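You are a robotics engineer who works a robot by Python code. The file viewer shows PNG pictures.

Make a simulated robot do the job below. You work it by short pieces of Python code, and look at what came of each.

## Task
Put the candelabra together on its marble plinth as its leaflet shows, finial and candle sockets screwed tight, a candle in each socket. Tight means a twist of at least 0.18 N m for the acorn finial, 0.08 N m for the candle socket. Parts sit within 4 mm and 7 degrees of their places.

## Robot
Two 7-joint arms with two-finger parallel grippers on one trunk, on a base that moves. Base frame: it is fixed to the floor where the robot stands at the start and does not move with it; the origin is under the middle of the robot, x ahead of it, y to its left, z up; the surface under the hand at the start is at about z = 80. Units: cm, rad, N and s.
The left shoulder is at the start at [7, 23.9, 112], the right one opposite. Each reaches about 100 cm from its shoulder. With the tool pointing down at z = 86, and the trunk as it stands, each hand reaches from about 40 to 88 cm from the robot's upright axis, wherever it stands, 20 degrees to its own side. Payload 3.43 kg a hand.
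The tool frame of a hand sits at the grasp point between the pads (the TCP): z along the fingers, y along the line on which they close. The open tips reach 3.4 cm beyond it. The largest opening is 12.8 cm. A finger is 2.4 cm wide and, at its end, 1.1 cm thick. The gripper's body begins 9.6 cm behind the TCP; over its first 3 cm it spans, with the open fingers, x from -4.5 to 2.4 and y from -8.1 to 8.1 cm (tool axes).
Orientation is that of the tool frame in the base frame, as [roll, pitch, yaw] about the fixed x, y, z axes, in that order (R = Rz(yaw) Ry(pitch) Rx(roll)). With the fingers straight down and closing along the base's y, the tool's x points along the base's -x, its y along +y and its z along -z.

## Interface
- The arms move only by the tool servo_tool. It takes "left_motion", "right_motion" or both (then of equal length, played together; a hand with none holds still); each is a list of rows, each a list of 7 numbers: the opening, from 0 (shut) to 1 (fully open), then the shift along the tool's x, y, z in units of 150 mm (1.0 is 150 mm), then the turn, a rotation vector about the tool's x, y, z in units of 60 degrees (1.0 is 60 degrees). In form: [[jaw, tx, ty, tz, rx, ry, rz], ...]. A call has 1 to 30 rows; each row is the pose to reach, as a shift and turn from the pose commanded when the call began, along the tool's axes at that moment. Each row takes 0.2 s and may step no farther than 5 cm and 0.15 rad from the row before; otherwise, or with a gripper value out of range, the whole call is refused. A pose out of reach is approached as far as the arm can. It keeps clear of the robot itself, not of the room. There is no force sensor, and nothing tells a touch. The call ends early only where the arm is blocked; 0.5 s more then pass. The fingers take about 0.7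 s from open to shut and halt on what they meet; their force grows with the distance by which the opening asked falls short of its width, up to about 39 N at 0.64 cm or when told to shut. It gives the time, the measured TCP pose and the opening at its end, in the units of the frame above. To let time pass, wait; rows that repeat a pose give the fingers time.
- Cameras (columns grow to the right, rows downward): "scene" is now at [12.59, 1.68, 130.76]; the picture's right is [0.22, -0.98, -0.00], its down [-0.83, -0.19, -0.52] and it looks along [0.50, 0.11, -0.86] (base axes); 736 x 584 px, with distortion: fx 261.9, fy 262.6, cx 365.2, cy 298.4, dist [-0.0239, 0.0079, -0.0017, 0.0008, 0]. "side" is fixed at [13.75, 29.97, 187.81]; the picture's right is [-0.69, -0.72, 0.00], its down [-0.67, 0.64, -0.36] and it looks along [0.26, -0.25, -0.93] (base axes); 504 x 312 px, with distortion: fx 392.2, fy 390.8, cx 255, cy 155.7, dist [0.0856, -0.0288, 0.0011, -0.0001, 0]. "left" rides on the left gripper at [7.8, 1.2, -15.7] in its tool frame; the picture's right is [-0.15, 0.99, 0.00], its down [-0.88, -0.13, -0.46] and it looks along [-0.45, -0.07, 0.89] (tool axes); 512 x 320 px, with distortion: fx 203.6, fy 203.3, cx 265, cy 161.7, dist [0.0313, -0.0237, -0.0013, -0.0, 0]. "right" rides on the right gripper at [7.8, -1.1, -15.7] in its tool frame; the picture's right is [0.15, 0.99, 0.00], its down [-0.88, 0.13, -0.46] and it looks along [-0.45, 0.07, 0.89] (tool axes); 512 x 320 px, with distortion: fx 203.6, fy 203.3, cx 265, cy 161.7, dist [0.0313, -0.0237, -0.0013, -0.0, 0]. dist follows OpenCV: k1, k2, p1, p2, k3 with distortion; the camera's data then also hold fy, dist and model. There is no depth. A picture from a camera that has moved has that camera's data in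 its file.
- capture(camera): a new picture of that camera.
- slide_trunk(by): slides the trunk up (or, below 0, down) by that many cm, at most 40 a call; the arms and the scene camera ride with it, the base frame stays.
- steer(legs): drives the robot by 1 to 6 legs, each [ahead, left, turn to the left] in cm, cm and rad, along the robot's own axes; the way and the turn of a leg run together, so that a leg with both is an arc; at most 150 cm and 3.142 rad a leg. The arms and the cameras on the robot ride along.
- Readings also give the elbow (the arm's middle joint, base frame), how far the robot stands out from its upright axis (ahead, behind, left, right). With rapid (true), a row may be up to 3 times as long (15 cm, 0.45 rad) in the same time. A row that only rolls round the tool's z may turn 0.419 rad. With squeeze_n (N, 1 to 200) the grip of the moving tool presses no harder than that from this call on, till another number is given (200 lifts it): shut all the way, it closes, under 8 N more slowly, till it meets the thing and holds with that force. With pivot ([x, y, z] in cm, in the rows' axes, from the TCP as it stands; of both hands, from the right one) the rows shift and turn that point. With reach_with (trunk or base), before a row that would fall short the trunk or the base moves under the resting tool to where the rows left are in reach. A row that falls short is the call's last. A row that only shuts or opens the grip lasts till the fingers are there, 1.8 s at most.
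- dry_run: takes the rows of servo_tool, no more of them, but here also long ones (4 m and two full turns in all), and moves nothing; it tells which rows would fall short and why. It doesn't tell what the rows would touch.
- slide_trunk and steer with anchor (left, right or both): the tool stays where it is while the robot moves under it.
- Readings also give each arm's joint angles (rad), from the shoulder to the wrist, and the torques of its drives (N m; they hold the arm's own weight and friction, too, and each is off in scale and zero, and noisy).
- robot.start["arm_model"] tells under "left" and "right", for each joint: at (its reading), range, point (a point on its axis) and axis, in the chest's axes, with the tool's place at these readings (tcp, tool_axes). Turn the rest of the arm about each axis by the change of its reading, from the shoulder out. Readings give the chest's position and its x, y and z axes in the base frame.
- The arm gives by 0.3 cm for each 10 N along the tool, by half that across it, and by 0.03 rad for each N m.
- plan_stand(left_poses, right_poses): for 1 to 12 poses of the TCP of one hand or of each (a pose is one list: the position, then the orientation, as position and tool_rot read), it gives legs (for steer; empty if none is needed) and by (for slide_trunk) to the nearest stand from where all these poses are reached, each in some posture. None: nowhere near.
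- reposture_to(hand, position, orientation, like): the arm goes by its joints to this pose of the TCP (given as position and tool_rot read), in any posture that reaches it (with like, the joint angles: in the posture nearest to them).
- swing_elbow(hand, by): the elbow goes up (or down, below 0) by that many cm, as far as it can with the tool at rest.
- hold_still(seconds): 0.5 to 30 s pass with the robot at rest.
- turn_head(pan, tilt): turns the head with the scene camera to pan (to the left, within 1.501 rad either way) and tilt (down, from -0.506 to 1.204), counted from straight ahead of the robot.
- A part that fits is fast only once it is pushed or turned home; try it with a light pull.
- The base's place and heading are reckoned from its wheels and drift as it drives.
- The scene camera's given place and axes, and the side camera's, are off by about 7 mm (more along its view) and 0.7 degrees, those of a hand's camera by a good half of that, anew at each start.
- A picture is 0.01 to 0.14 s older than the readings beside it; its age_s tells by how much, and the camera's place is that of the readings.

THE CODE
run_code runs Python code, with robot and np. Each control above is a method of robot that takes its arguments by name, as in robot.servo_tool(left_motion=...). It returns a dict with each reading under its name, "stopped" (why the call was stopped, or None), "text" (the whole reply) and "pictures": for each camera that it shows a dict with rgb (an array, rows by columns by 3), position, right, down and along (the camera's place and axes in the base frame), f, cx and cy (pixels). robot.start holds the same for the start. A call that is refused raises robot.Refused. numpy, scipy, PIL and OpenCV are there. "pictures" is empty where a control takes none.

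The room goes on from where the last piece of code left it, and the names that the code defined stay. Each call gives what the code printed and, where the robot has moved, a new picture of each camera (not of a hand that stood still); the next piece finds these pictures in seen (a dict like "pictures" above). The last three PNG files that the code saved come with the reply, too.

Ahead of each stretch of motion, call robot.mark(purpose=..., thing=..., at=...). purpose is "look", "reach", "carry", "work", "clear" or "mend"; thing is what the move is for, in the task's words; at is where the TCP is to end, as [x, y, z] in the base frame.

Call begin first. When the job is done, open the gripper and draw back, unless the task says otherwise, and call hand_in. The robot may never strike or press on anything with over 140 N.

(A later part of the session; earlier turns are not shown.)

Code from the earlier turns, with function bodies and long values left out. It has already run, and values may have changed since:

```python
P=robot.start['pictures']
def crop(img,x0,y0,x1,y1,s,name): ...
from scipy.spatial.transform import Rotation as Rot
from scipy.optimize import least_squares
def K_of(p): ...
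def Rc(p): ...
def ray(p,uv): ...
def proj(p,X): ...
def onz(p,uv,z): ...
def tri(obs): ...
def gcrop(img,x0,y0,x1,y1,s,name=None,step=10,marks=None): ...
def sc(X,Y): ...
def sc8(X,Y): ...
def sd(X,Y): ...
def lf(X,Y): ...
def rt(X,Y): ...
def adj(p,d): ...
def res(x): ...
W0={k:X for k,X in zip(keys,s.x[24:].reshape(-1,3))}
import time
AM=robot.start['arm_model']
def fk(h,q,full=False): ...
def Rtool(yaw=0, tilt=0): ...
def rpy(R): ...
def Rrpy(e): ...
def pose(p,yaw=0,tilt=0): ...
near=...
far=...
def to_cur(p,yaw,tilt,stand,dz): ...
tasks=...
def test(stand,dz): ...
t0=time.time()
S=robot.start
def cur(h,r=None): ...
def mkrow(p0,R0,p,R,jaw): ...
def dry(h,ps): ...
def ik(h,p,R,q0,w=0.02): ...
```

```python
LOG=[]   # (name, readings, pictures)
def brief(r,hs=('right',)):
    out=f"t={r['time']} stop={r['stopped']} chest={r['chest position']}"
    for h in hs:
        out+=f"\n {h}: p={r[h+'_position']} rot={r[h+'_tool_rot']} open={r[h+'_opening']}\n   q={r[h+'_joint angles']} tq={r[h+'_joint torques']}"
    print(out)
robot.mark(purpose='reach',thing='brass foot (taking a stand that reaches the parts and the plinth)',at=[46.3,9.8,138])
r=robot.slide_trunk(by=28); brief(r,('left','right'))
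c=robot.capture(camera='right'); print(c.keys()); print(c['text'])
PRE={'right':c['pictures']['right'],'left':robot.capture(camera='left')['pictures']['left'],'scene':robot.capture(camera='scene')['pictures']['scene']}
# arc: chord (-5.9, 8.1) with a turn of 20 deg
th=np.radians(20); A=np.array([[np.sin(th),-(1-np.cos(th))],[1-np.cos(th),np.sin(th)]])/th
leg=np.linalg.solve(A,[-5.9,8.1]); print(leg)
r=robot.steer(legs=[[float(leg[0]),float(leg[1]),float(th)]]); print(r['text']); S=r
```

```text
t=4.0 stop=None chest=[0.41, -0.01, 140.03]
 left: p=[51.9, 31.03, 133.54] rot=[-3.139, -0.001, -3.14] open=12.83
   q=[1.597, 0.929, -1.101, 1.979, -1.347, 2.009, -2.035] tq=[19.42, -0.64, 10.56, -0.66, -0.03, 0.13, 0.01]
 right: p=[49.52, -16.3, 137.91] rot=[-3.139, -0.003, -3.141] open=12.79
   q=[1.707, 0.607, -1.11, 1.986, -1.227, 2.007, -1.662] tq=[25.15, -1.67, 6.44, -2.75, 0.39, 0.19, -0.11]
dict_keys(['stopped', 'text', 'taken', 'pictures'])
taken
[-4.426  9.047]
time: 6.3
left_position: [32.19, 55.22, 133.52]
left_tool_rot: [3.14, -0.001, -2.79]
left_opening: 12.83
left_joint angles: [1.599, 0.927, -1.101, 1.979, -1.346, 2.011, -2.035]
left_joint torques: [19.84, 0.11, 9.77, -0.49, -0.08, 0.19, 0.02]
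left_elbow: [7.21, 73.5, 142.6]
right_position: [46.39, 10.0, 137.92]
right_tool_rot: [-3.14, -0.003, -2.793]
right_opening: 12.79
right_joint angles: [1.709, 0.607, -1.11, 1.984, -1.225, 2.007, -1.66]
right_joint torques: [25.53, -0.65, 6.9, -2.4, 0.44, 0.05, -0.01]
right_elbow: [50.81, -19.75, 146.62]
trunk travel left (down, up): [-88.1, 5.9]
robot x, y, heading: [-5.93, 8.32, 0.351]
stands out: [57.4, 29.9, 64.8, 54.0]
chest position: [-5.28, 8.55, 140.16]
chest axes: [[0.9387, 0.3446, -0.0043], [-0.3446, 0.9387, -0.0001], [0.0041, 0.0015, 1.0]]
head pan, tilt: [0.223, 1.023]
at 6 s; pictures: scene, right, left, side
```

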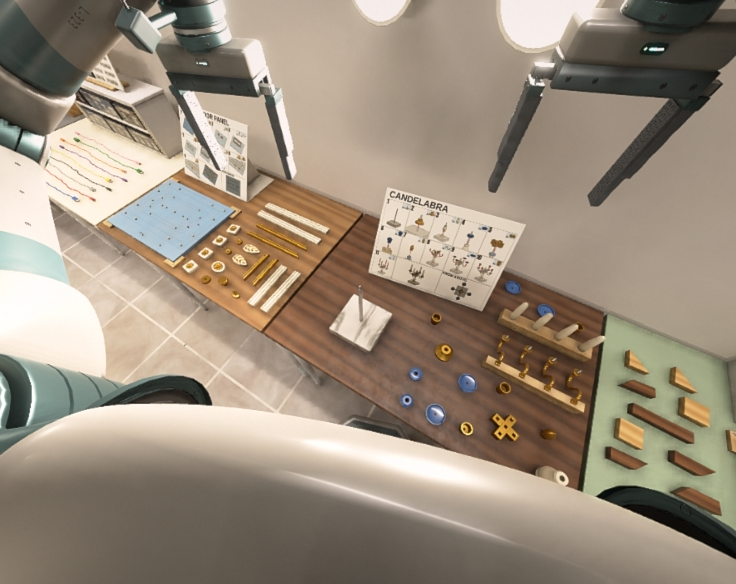

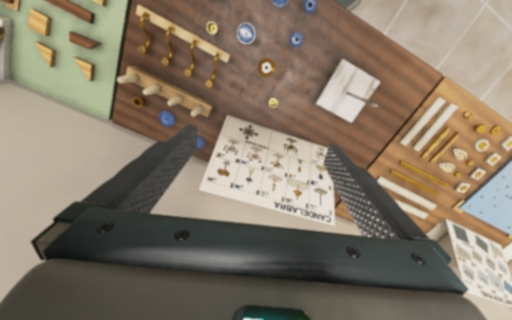

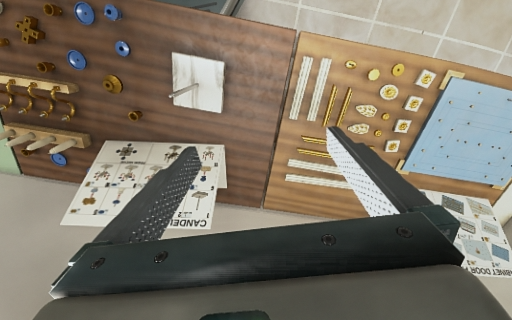

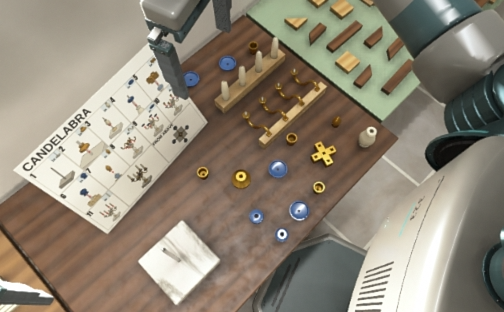

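```python
P1=dict(seen)
gcrop(P1['side']['rgb'],5,40,215,240,6,'a.png')
gcrop(PRE['left']['rgb'],120,0,400,240,5,'b.png')
gcrop(P1['left']['rgb'],0,0,240,240,5,'c.png')
for k in ['foot','sockA','pan1','rodtop','pl_fl','pl_fr','bead']:
    print(k,[ (c,proj(P1[c],W0[k]).round(1)) for c in ['left','right','scene']])
```

```text
foot [('left', array([106.9,  84.8])), ('right', array([266. ,  67.8])), ('scene', array([447.8, 351.5]))]
sockA [('left', array([132.6, 115.9])), ('right', array([272.7, 102.5])), ('scene', array([438.2, 319.3]))]
pan1 [('left', array([77.3, 59.2])), ('right', array([246.2,  34. ])), ('scene', array([468.7, 385.7]))]
rodtop [('left', array([170.7,  95.3])), ('right', array([375.4, 106.3])), ('scene', array([361.8, 287.8]))]
pl_fl [('left', array([220.3, 113. ])), ('right', array([350.7, 123.1])), ('scene', array([355.3, 295. ]))]
pl_fr [('left', array([173.5, 104.6])), ('right', array([315.3, 104. ])), ('scene', array([393.6, 315. ]))]
bead [('left', array([121.2,  48.1])), ('right', array([296.2,  40.1])), ('scene', array([417.4, 375.4]))]
at 6 s; pictures: a.png, b.png, c.png
```

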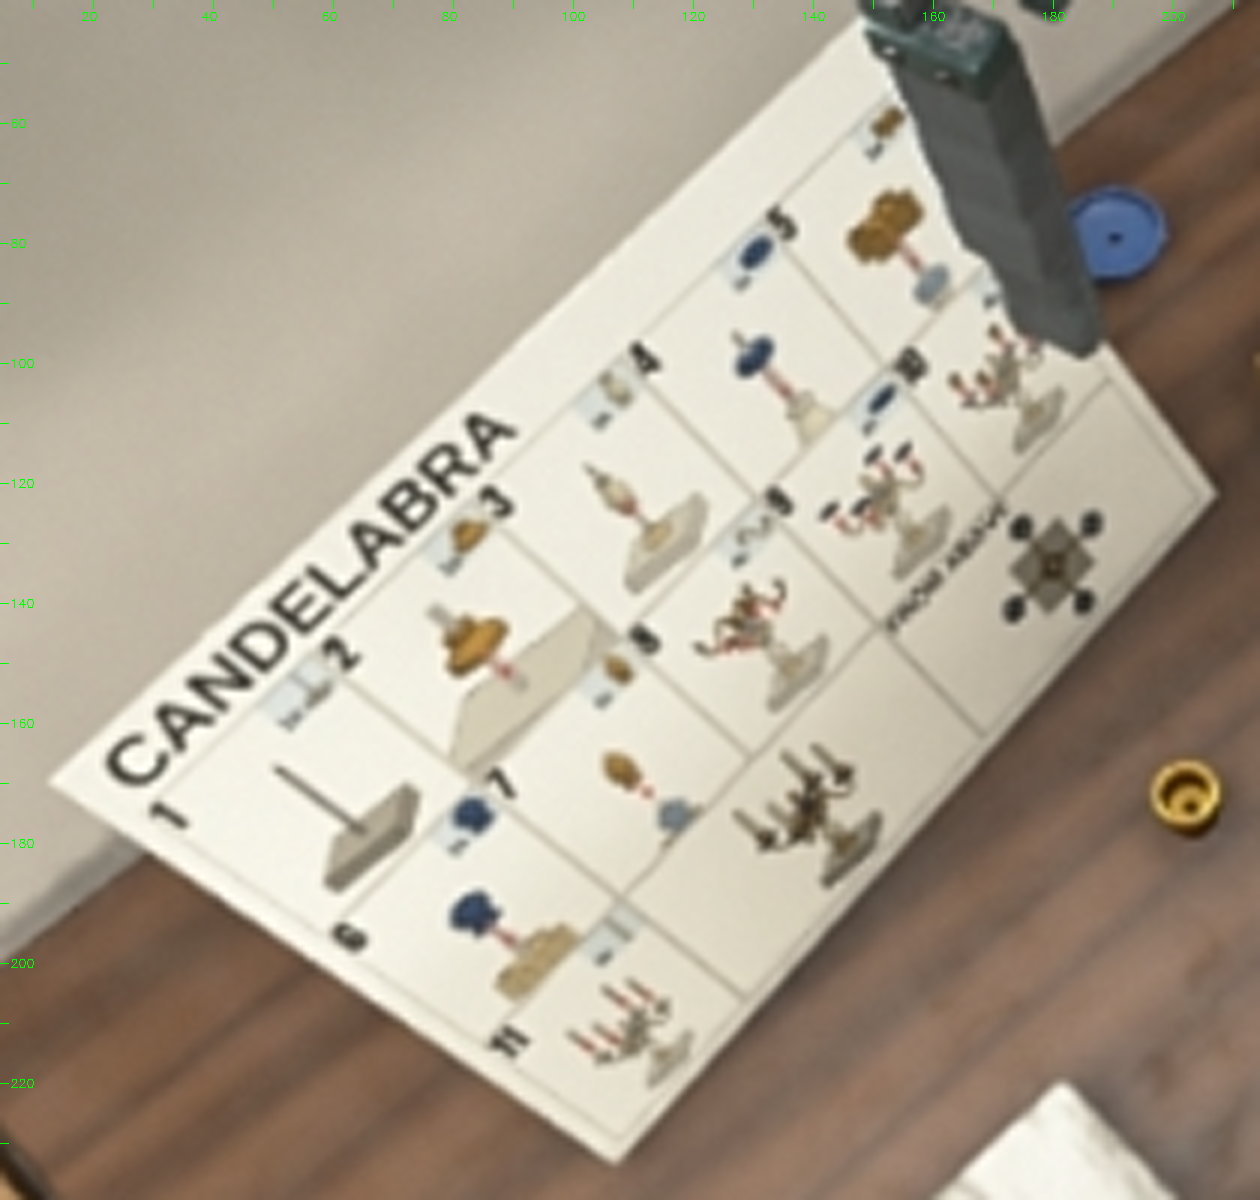

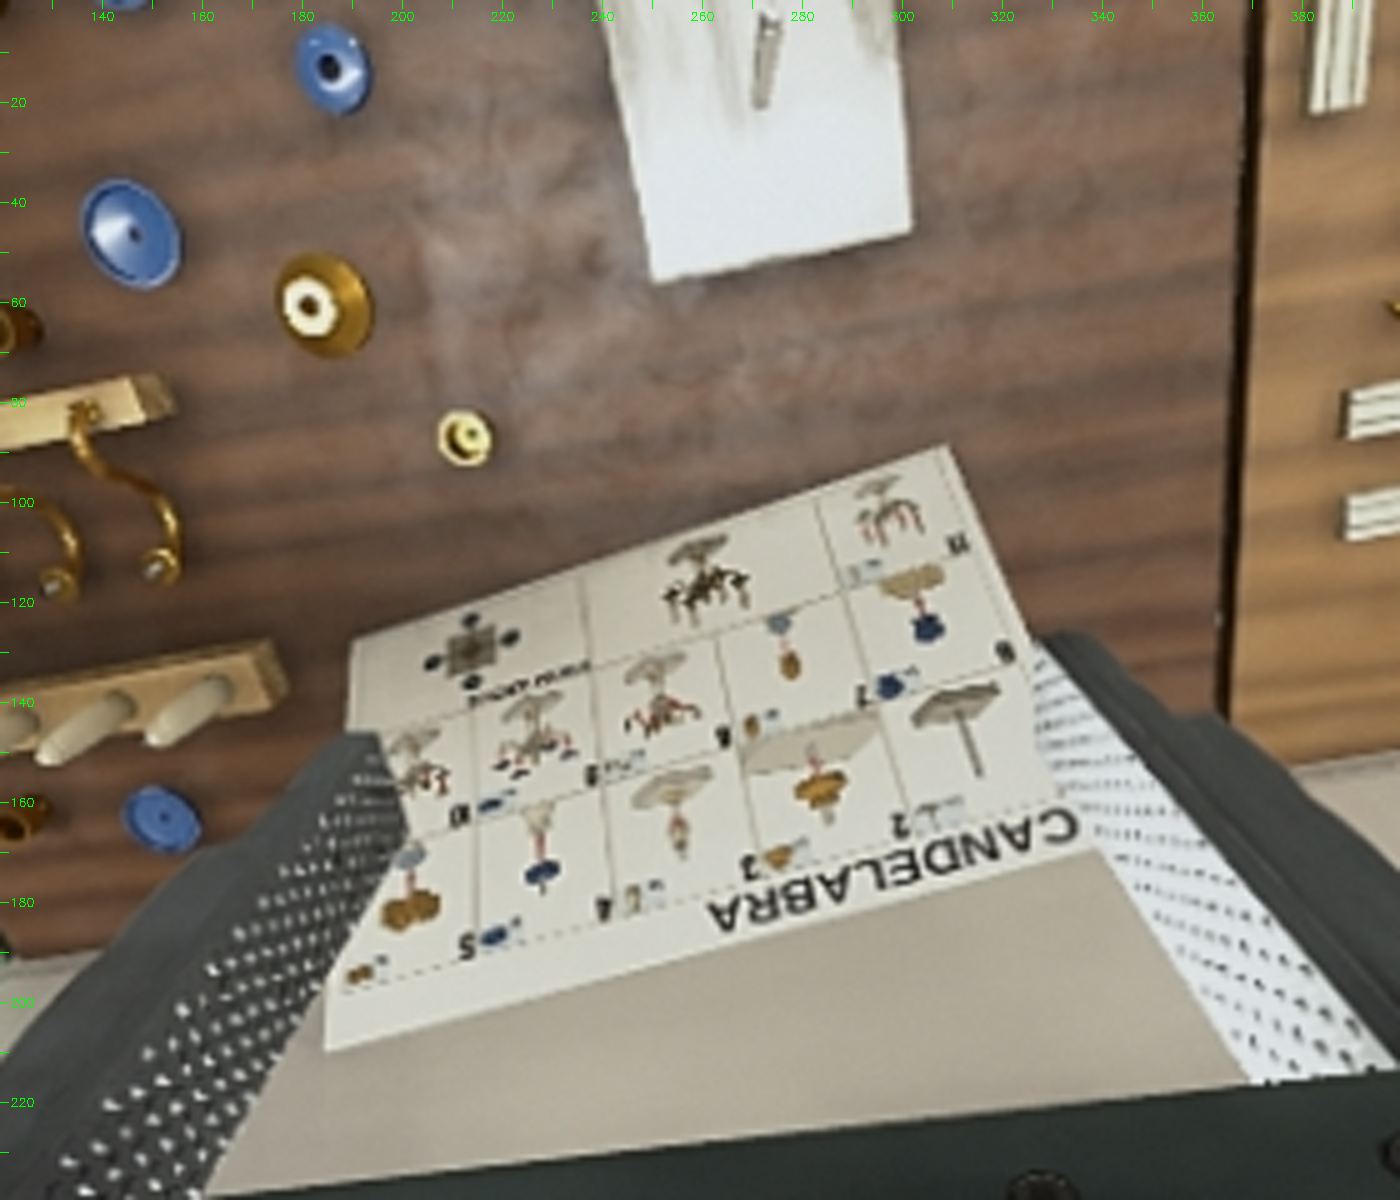

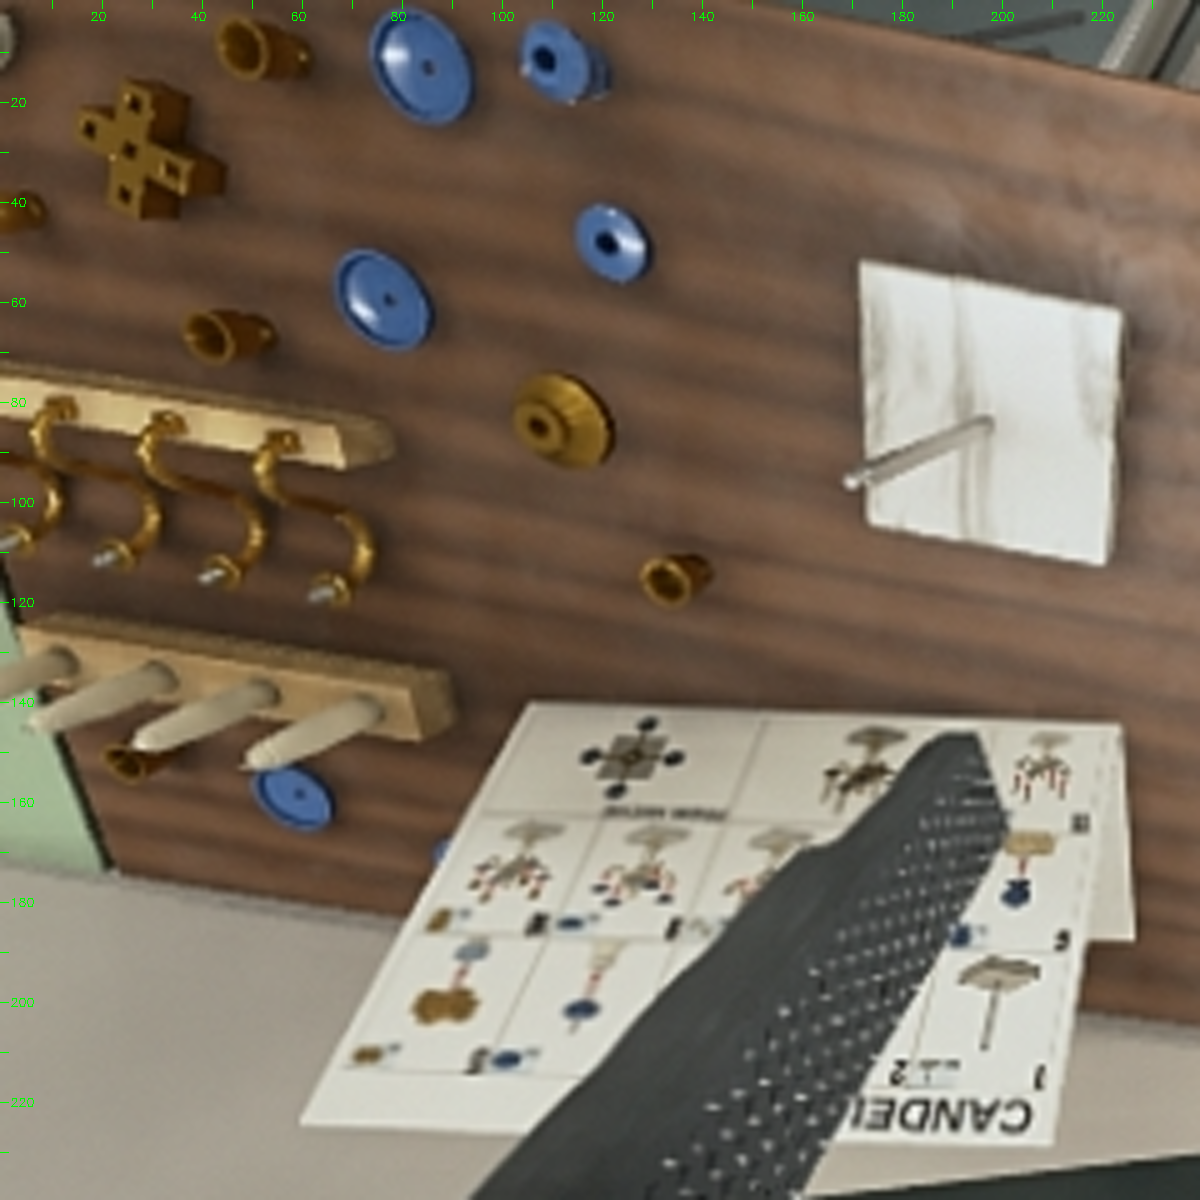

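```python
CAM={'left':(np.array([7.8,1.2,-15.7]),),'right':(np.array([7.8,-1.1,-15.7]),)}
# nominal camera mounts from the start data
MNT={}
for h in ['left','right']:
    acc=[];accR=[]
    for rr,pp in [(robot.start,P[h]),(S,P1[h])]:
        p,R=cur(h,rr); acc.append(R.T@(np.array(pp['position'])-p)); accR.append(R.T@Rc(pp))
    MNT[h]=(np.mean(acc,0),Rot.from_matrix(accR).mean().as_matrix()); print(h,acc,MNT[h][1].T)
def vcam(h,p,R):
    q={k:v for k,v in P[h].items() if k!='rgb'}
    q['position']=p+R@MNT[h][0]; q['right'],q['down'],q['along']=(R@MNT[h][1]).T; return q
def swing_twist(R0,R1,roll_hint=None):
    z0,z1=R0[:,2],R1[:,2]; ax=np.cross(z0,z1); s=np.linalg.norm(ax); ang=np.arctan2(s,z0@z1)
    sw=ax/s*ang if s>1e-9 else np.zeros(3)
    M=R0.T@Rot.from_rotvec(-sw).as_matrix()@R1
    tw=np.arctan2(M[1,0],M[0,0])
    if roll_hint is not None: tw+=2*np.pi*np.round((roll_hint-tw)/(2*np.pi))
    return sw,tw
def interpR(R0,sw,tw,s): return Rot.from_rotvec(sw*s).as_matrix()@R0@Rot.from_rotvec([0,0,tw*s]).as_matrix()
def smooth(s): s=np.clip(s,0,1); return s*s*(3-2*s)
def dense_path(pts,blend=6.):
    pts=[np.array(p,float) for p in pts]; out=[pts[0]]
    for i in range(1,len(pts)-1):
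        a,b,c=pts[i-1],pts[i],pts[i+1]
        la,lc=np.linalg.norm(b-a),np.linalg.norm(c-b)
        if la<1e-6 or lc<1e-6: continue
        d=min(blend,la*(.5 if i>1 else .9),lc*(.5 if i<len(pts)-2 else .9))
        A=b+(a-b)/la*d;C=b+(c-b)/lc*d
        for t in np.linspace(0,1,20): out.append((1-t)**2*A+2*t*(1-t)*b+t*t*C)
    out.append(pts[-1]); out=np.array(out)
    L=np.r_[0,np.cumsum(np.linalg.norm(np.diff(out,axis=0),axis=1))]
    return out,L
def plan(p0,R0,j0,pts,R1=None,j1=None,v=4.2,w=.13,blend=6.,rs=(0,1),js=(0,1),roll=None,n=None,ease=True):
    """poses along a blended polyline; turn within the fraction rs of the way, jaw within js"""
    R1=R0 if R1 is None else R1; j1=j0 if j1 is None else j1
    D,L=dense_path([p0]+list(pts),blend); sw,tw=swing_twist(R0,R1,roll)
    u=np.linspace(0,1,801)
    pos=np.array([np.interp(u*L[-1],L,D[:,k]) for k in range(3)]).T if L[-1]>1e-9 else np.tile(p0,(801,1))
    fr=np.clip((u-rs[0])/(rs[1]-rs[0]),0,1); ang=np.hypot(np.linalg.norm(sw),tw)
    dt=np.maximum(np.diff(u)*L[-1]/v,np.diff(fr)*ang/w)+1e-9
    T=np.r_[0,np.cumsum(dt)]; tot=T[-1]
    e=1.0 if (ease and tot>2) else 0   # rows spent on speeding up and slowing down
    N=n or max(1,int(np.ceil(tot+2*e-1e-6)))
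    tt=np.arange(1,N+1)/N
    if e:
        a=min(.5,2*e/N); vm=1/(1-a)
        f=np.where(tt<a,vm*tt**2/(2*a),np.where(tt>1-a,1-vm*(1-tt)**2/(2*a),vm*(tt-a/2)))
    else: f=tt
    us=np.interp(f*tot,T,u); us[-1]=1
    res=[]
    for x in us:
        res.append((np.array([np.interp(x,u,pos[:,k]) for k in range(3)]),interpR(R0,sw,tw,np.interp(x,u,fr)),j0+(j1-j0)*np.clip((x-js[0])/(js[1]-js[0]),0,1)))
    return res
CMD={h:[*cur(h),1.0] for h in ['left','right']}
def rows_of(h,ps,ref=None):
    p0,R0=ref or CMD[h][:2]
    return [mkrow(p0,R0,p,R,j) for p,R,j in ps]
def drytest(**kw):
    a={}
    for h,ps in kw.items():
        if len(ps)>30: ps=[ps[int(round(i))] for i in np.linspace(0,len(ps)-1,30)]
        a[h+'_motion']=rows_of(h,ps)
    return robot.dry_run(**a)['text']
HIST=[]
def play(quiet=False,opts={},**kw):
    global S
    N=len(next(iter(kw.values()))); k=int(np.ceil(N/30)); cuts=np.linspace(0,N,k+1).round().astype(int)
    for a,b in zip(cuts[:-1],cuts[1:]):
        r=robot.servo_tool(**{h+'_motion':rows_of(h,ps[a:b]) for h,ps in kw.items()},**opts); S=r
        for h,ps in kw.items(): CMD[h]=list(ps[b-1])
        HIST.append(({h:list(CMD[h]) for h in CMD},{k:v for k,v in r.items() if k!='pictures'}))
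        if r['stopped']:
            print('STOPPED',r['stopped'],r['text'][:600])
            for h in kw: CMD[h][:2]=cur(h,r)
            raise RuntimeError('stopped')
    if not quiet:
        for h in kw: status(h)
    return r
def status(h='right'):
    p,R=cur(h); e=Rot.from_matrix(R@CMD[h][1].T).as_rotvec()
    print(h,'t',S['time'],'p',p,'err',(p-CMD[h][0]).round(2),'rerr',e.round(4),'open',S[h+'_opening'],'chest z',S['chest position'][2],'\n    q',S[h+'_joint angles'],'tq',S[h+'_joint torques'])
# left hand: out of the way, looking at the rod from the side
RL=Rtool(168,-90); pL=np.array([11.5,55,105.5])-RL@MNT['left'][0]; print(pL,RL)
vc=vcam('left',pL,RL)
for X in [(36,35,103),(36,35,108),(36,35,90),(25,35,100),(36,46,100),(47,35,100),(36,24,100),(25,35,104)]: print(X,proj(vc,X))
pl=plan(*CMD['left'],[pL],RL,0.0,roll=-2.6); print(len(pl),swing_twist(CMD['left'][1],RL,-2.6),drytest(left=pl))
for yaw in [40,55,70,85]:
  for tilt in [30]:
    Rf=Rtool(yaw,tilt); pf=np.array([41.9,8.06,82.4])-Rf[:,2]*3.0
    pr=plan(*CMD['right'],[pf-Rf[:,2]*8,pf],Rf,.45); print(yaw,tilt,len(pr),drytest(right=pr))
```

```text
left [array([  7.583,   1.273, -15.513]), array([  7.644,   1.151, -15.651])] [[-0.146  0.989  0.002]
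 [-0.881 -0.13  -0.454]
 [-0.449 -0.068  0.891]]
right [array([  7.747,  -1.165, -15.576]), array([  7.698,  -1.022, -15.655])] [[ 0.148  0.989 -0.   ]
 [-0.88   0.131 -0.457]
 [-0.452  0.067  0.89 ]]
[26.993 52.946 97.886] [[ 0.    -0.208  0.978]
 [-0.    -0.978 -0.208]
 [ 1.     0.    -0.   ]]
(36, 35, 103) [385.339  59.897]
(36, 35, 108) [390.468  10.479]
(36, 35, 90) [374.829 155.049]
(25, 35, 100) [476.978  97.965]
(36, 46, 100) [301.563 102.003]
(47, 35, 100) [338.052  80.27 ]
(36, 24, 100) [455.155  71.343]
(25, 35, 104) [491.221  43.899]
26 (array([-0.327, -1.538, -0.001]), np.float64(-2.58137842866422)) every row is in reach
40 30 15 right hand would fall short: row 13, 14, 15 (row 13: joint 5 at its end (1 is at the shoulder); short by 1.7 cm and 0.017 rad; another posture of the arm reaches the last pose; with reach_with the robot looks for a place from which the rows are in reach)
55 30 15 every row is in reach
70 30 15 every row is in reach
85 30 15 every row is in reach
at 6 s; pictures: scene, side
```

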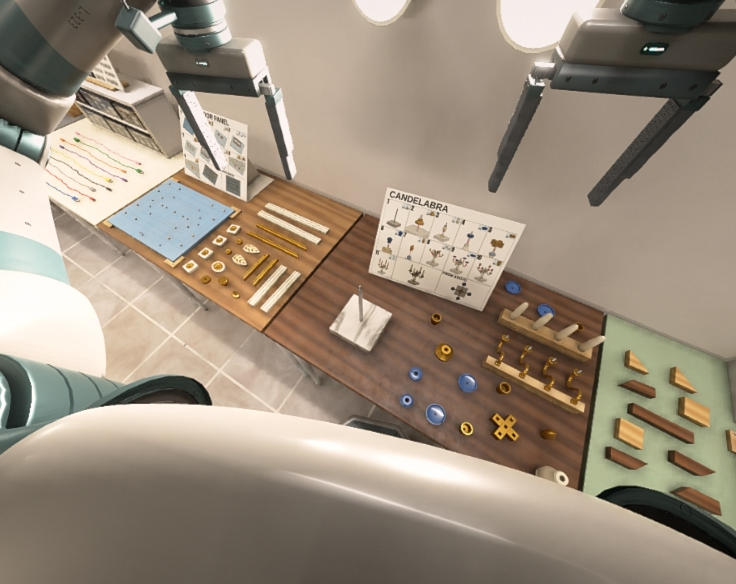

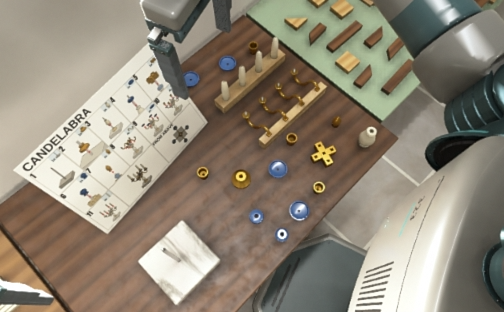

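```python
VIEWS={}
def snap(name,cams=('right',)):
    out={}
    for c in cams:
        pic=robot.capture(camera=c)['pictures'][c]; pic=dict(pic)
        if c in CMD: pic['tcp']=cur(c); pic['cmd']=(CMD[c][0].copy(),CMD[c][1].copy()); pic['q']=S[c+'_joint angles']; pic['open']=S[c+'_opening']
        pic['cam']=c; VIEWS[name+'_'+c[0] if c!='side' else name+'_d']=pic; out[c]=pic
    return out
for c in ['left','right']:
    pic=dict(P1[c]); pic['tcp']=cur(c); pic['cmd']=cur(c); pic['cam']=c; pic['q']=S[c+'_joint angles']; VIEWS['v0_'+c[0]]=pic
Rf=Rtool(65,30); pf=np.array([41.9,8.06,82.4])-Rf[:,2]*3.0
pr=plan(*CMD['right'],[pf-Rf[:,2]*15],Rf,.45,n=26)
print(drytest(left=pl,right=pr))
robot.mark(purpose='reach',thing='brass foot',at=list(map(float,pf)))
play(left=pl,right=pr)
v=snap('v1',('right','left'))
for c in v:
    p,R=cur(c); print(c,R.T@(v[c]['position']-p),CMD[c][1].T@(v[c]['position']-CMD[c][0]))
gcrop(v['right']['rgb'],0,0,512,260,3,'a.png'); gcrop(v['left']['rgb'],256,0,512,260,5,'b.png')
```

```text
right hand would fall short: row 16, 17, 18, 19, 20, 21, 22, 23, 24, 25 (row 16: joint 4 at its end (1 is at the shoulder); short by 1.4 cm and 0.035 rad; another posture of the arm reaches the last pose; with reach_with the robot looks for a place from which the rows are in reach)
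left t 11.5 p [ 28.73  53.61 111.32] err [ 1.74  0.66 13.43] rerr [ 1.031  0.339 -0.288] open 4.8 chest z 140.13 
    q [0.473, 1.482, -1.011, 2.443, -2.85, 0.51, 0.024] tq [7.41, 14.96, 9.13, 4.16, -0.64, -0.24, 0.04]
right t 11.5 p [ 41.59   4.1  113.79] err [ 3.49  4.2  15.8 ] rerr [-0.137  0.202 -0.28 ] open 8.42 chest z 140.13 
    q [1.354, 1.021, -1.454, 2.517, -1.894, 1.384, -2.119] tq [19.0, 3.16, 6.07, 0.67, 0.15, -0.02, -0.03]
right [  7.67   -1.252 -15.721] [ -8.253  -0.282 -28.03 ]
left [  7.716   1.167 -15.569] [24.984  5.988 -9.434]
at 11 s; pictures: scene, right, left, side, a.png, b.png
```

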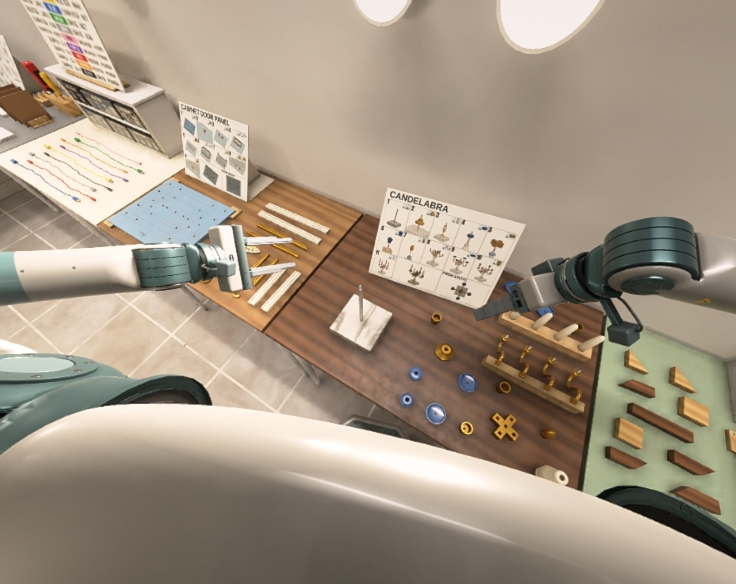

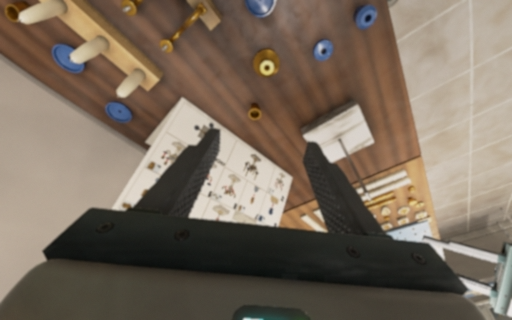

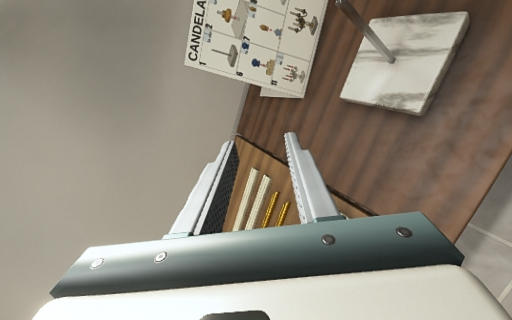

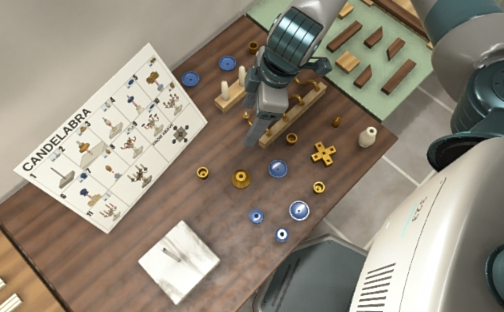

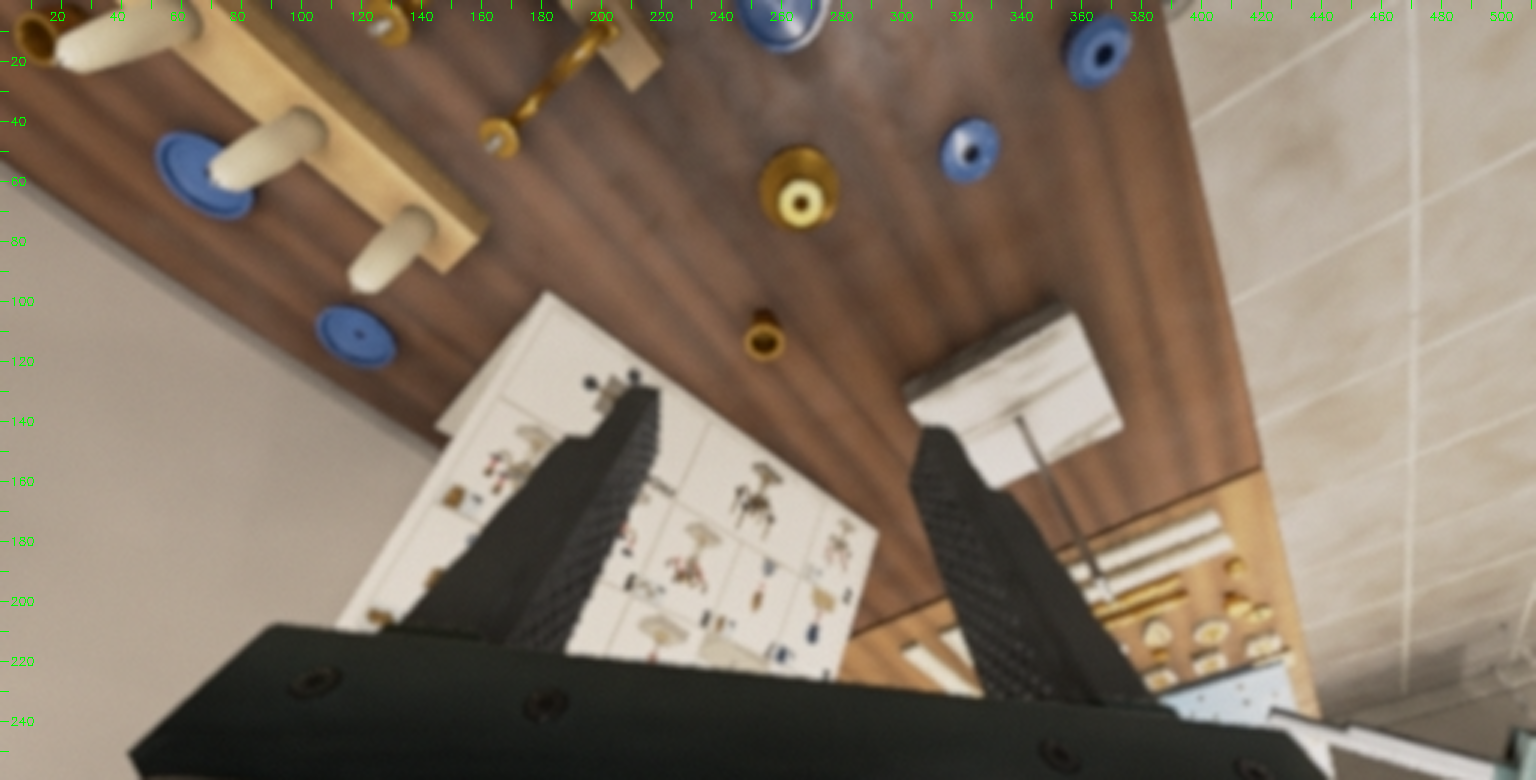

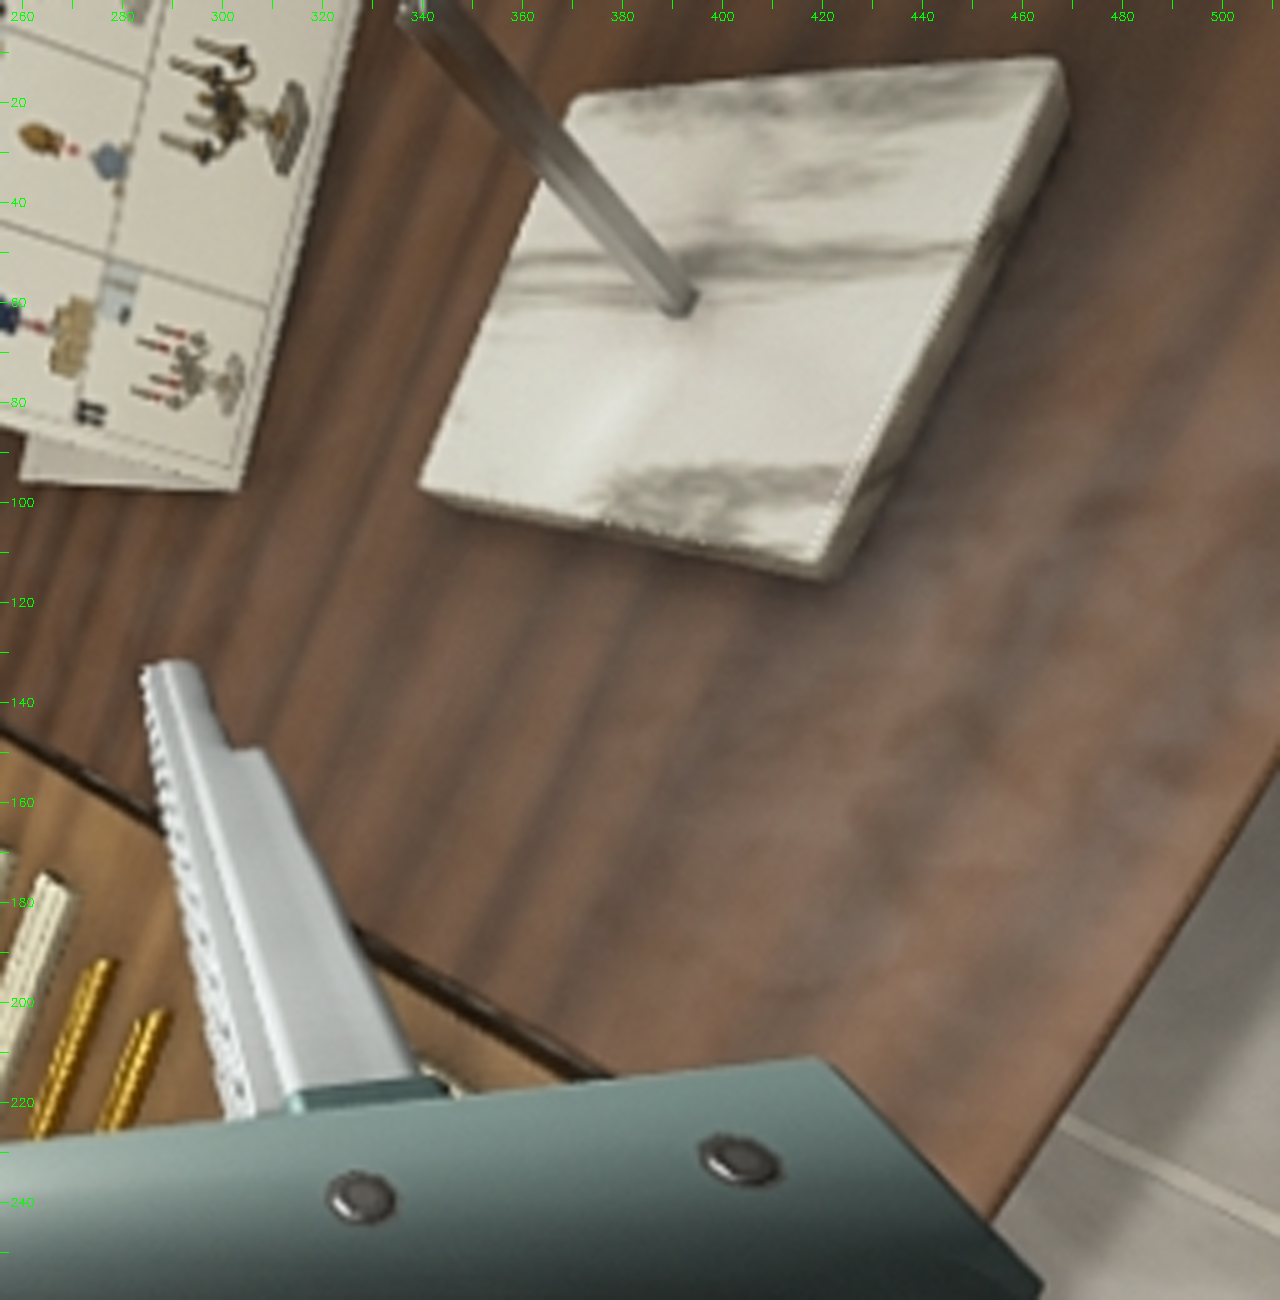

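```python
print(S['text'][:700]); print([k for k in S if k not in robot.start])
for h in CMD:
    p,R=cur(h); CMD[h]=[p,R,S[h+'_opening']/12.8]
def play(quiet=False,opts={},check=True,**kw):
    global S
    if check:
        t=drytest(**kw)
        if not t.startswith('every row'): raise RuntimeError('dry run: '+t)
    N=len(next(iter(kw.values()))); k=int(np.ceil(N/30)); cuts=np.linspace(0,N,k+1).round().astype(int)
    for a,b in zip(cuts[:-1],cuts[1:]):
        r=robot.servo_tool(**{h+'_motion':rows_of(h,ps[a:b]) for h,ps in kw.items()},**opts); S=r
        for h,ps in kw.items(): CMD[h]=list(ps[b-1])
        HIST.append(({h:list(CMD[h]) for h in CMD},{k:v for k,v in r.items() if k!='pictures'}))
        far=any(np.linalg.norm(cur(h)[0]-CMD[h][0])>1.6 for h in kw)
        if r['stopped'] or far or 'short' in r['text']:
            print('STOPPED',r['stopped'],r['text'][:600])
            for h in kw: CMD[h][:2]=cur(h,r)
            raise RuntimeError('stopped')
    if not quiet:
        for h in kw: status(h)
    return r
def margins(h,ps,q0=None):
    q=np.array(q0 or S[h+'_joint angles']); Cp=np.array(S['chest position']);CR=np.array(S['chest axes']).T
    out=[]
    for p,R,j in ps:
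        w=CR.T@(p-R[:,2]*23.6-Cp)-np.array(AM[h]['point'][1]); out.append(round(float(np.linalg.norm(w)),1))
    return out
for yaw,tilt in [(65,30),(80,30),(90,28),(100,28)]:
    Rf=Rtool(yaw,tilt); pf=np.array([41.9,8.06,82.4])-Rf[:,2]*3.0
    pr=plan(*CMD['right'],[pf+[0,0,7]-Rf[:,2]*2],Rf,.45,rs=(.3,1),n=13); print(yaw,margins('right',pr),drytest(right=pr))
pl=plan(*CMD['left'],[pL],RL,0.0); print(len(pl),drytest(left=pl))
```

```text
time: 11.5
left_position: [28.73, 53.61, 111.32]
left_tool_rot: [-2.258, -0.49, -1.413]
left_opening: 4.8
left_joint angles: [0.473, 1.482, -1.011, 2.443, -2.85, 0.51, 0.024]
left_joint torques: [7.41, 14.96, 9.13, 4.16, -0.64, -0.24, 0.04]
left_elbow: [-17.91, 74.55, 135.25]
right_position: [41.59, 4.1, 113.79]
right_tool_rot: [3.044, 0.297, -2.328]
right_opening: 8.42
right_joint angles: [1.354, 1.021, -1.454, 2.517, -1.894, 1.384, -2.119]
right_joint torques: [19.0, 3.16, 6.07, 0.67, 0.15, -0.02, -0.03]
right_elbow: [44.0, -35.7, 135.21]
right hand out of reach, approached as far as the arm can: row 16 (row 16: joint 4 at its end (1 is at the shoulder); short by 0.8 cm and 0.017 rad)
left
['right hand out of reach, approached as far as the arm can', "left joints allow a turn about the tool's z of", "right joints allow a turn about the tool's z of"]
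65 [31.4, 31.6, 32.0, 32.4, 32.8, 33.1, 33.6, 34.3, 35.1, 36.0, 37.0, 37.8, 38.1] every row is in reach
80 [31.4, 31.8, 32.3, 32.9, 33.5, 34.2, 35.1, 36.0, 37.0, 38.1, 39.3, 40.2, 40.5] every row is in reach
90 [31.5, 31.9, 32.7, 33.5, 34.3, 35.2, 36.2, 37.3, 38.4, 39.6, 40.9, 41.9, 42.2] every row is in reach
100 [31.5, 32.1, 33.1, 34.1, 35.1, 36.2, 37.4, 38.6, 39.9, 41.2, 42.7, 43.7, 44.1] every row is in reach
11 every row is in reach
at 11 s; pictures: scene, side
```

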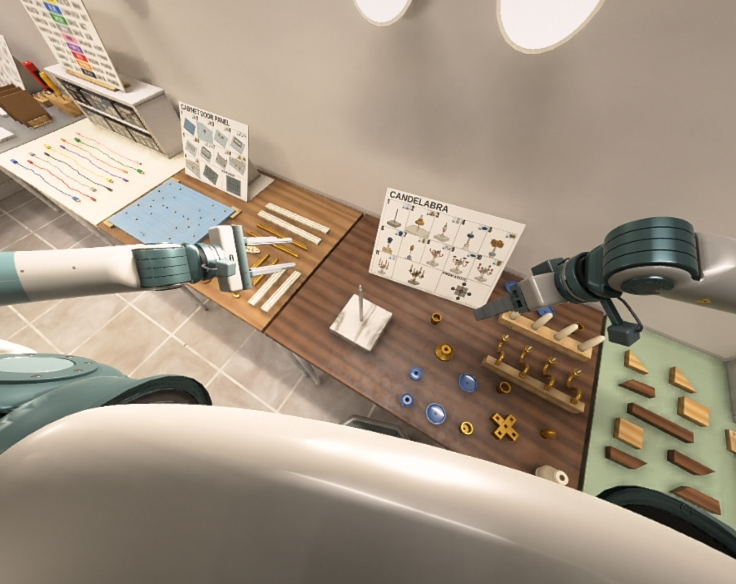

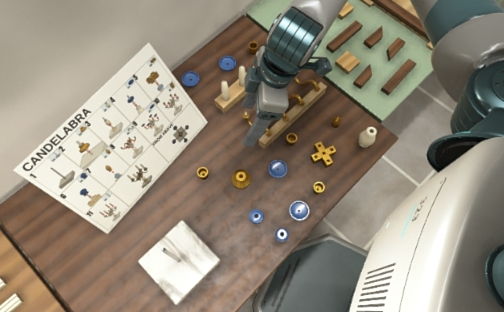

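```python
Rf=Rtool(80,30); pf=np.array([41.9,8.06,82.4])-Rf[:,2]*3.0
pr=plan(*CMD['right'],[pf+[0,0,5]-Rf[:,2]*1],Rf,.45,rs=(.3,1),n=14)
pl=plan(*CMD['left'],[pL],RL,0.0,n=14)
play(left=pl,right=pr)
v=snap('v2',('right','left'))
for c in v:
    p,R=cur(c); print(c,R.T@(v[c]['position']-p),CMD[c][1].T@(v[c]['position']-CMD[c][0]))
gcrop(v['right']['rgb'],190,20,350,180,8,'a.png'); gcrop(v['left']['rgb'],320,20,512,220,6,'b.png')
```

```text
left t 16.0 p [27.14 53.11 98.01] err [0.15 0.16 0.12] rerr [ 0.001 -0.006  0.   ] open 0.02 chest z 140.11 
    q [-0.347, 0.955, -0.452, 1.909, -2.416, -0.447, -0.082] tq [2.93, 14.97, 6.76, 6.75, -0.12, -0.89, 0.04]
right t 16.0 p [41.24  6.14 90.98] err [-0.31  0.05  0.12] rerr [ 0.     0.004 -0.003] open 5.87 chest z 140.11 
    q [0.932, 1.0, -1.721, 2.178, -2.485, 0.747, -2.738] tq [17.55, 8.03, 5.04, 4.75, 0.27, -0.38, -0.1]
right [  7.731  -1.195 -15.602] [  7.674  -0.868 -15.707]
left [  7.757   1.082 -15.612] [  7.794   0.908 -15.544]
at 16 s; pictures: scene, right, left, side, a.png, b.png
```

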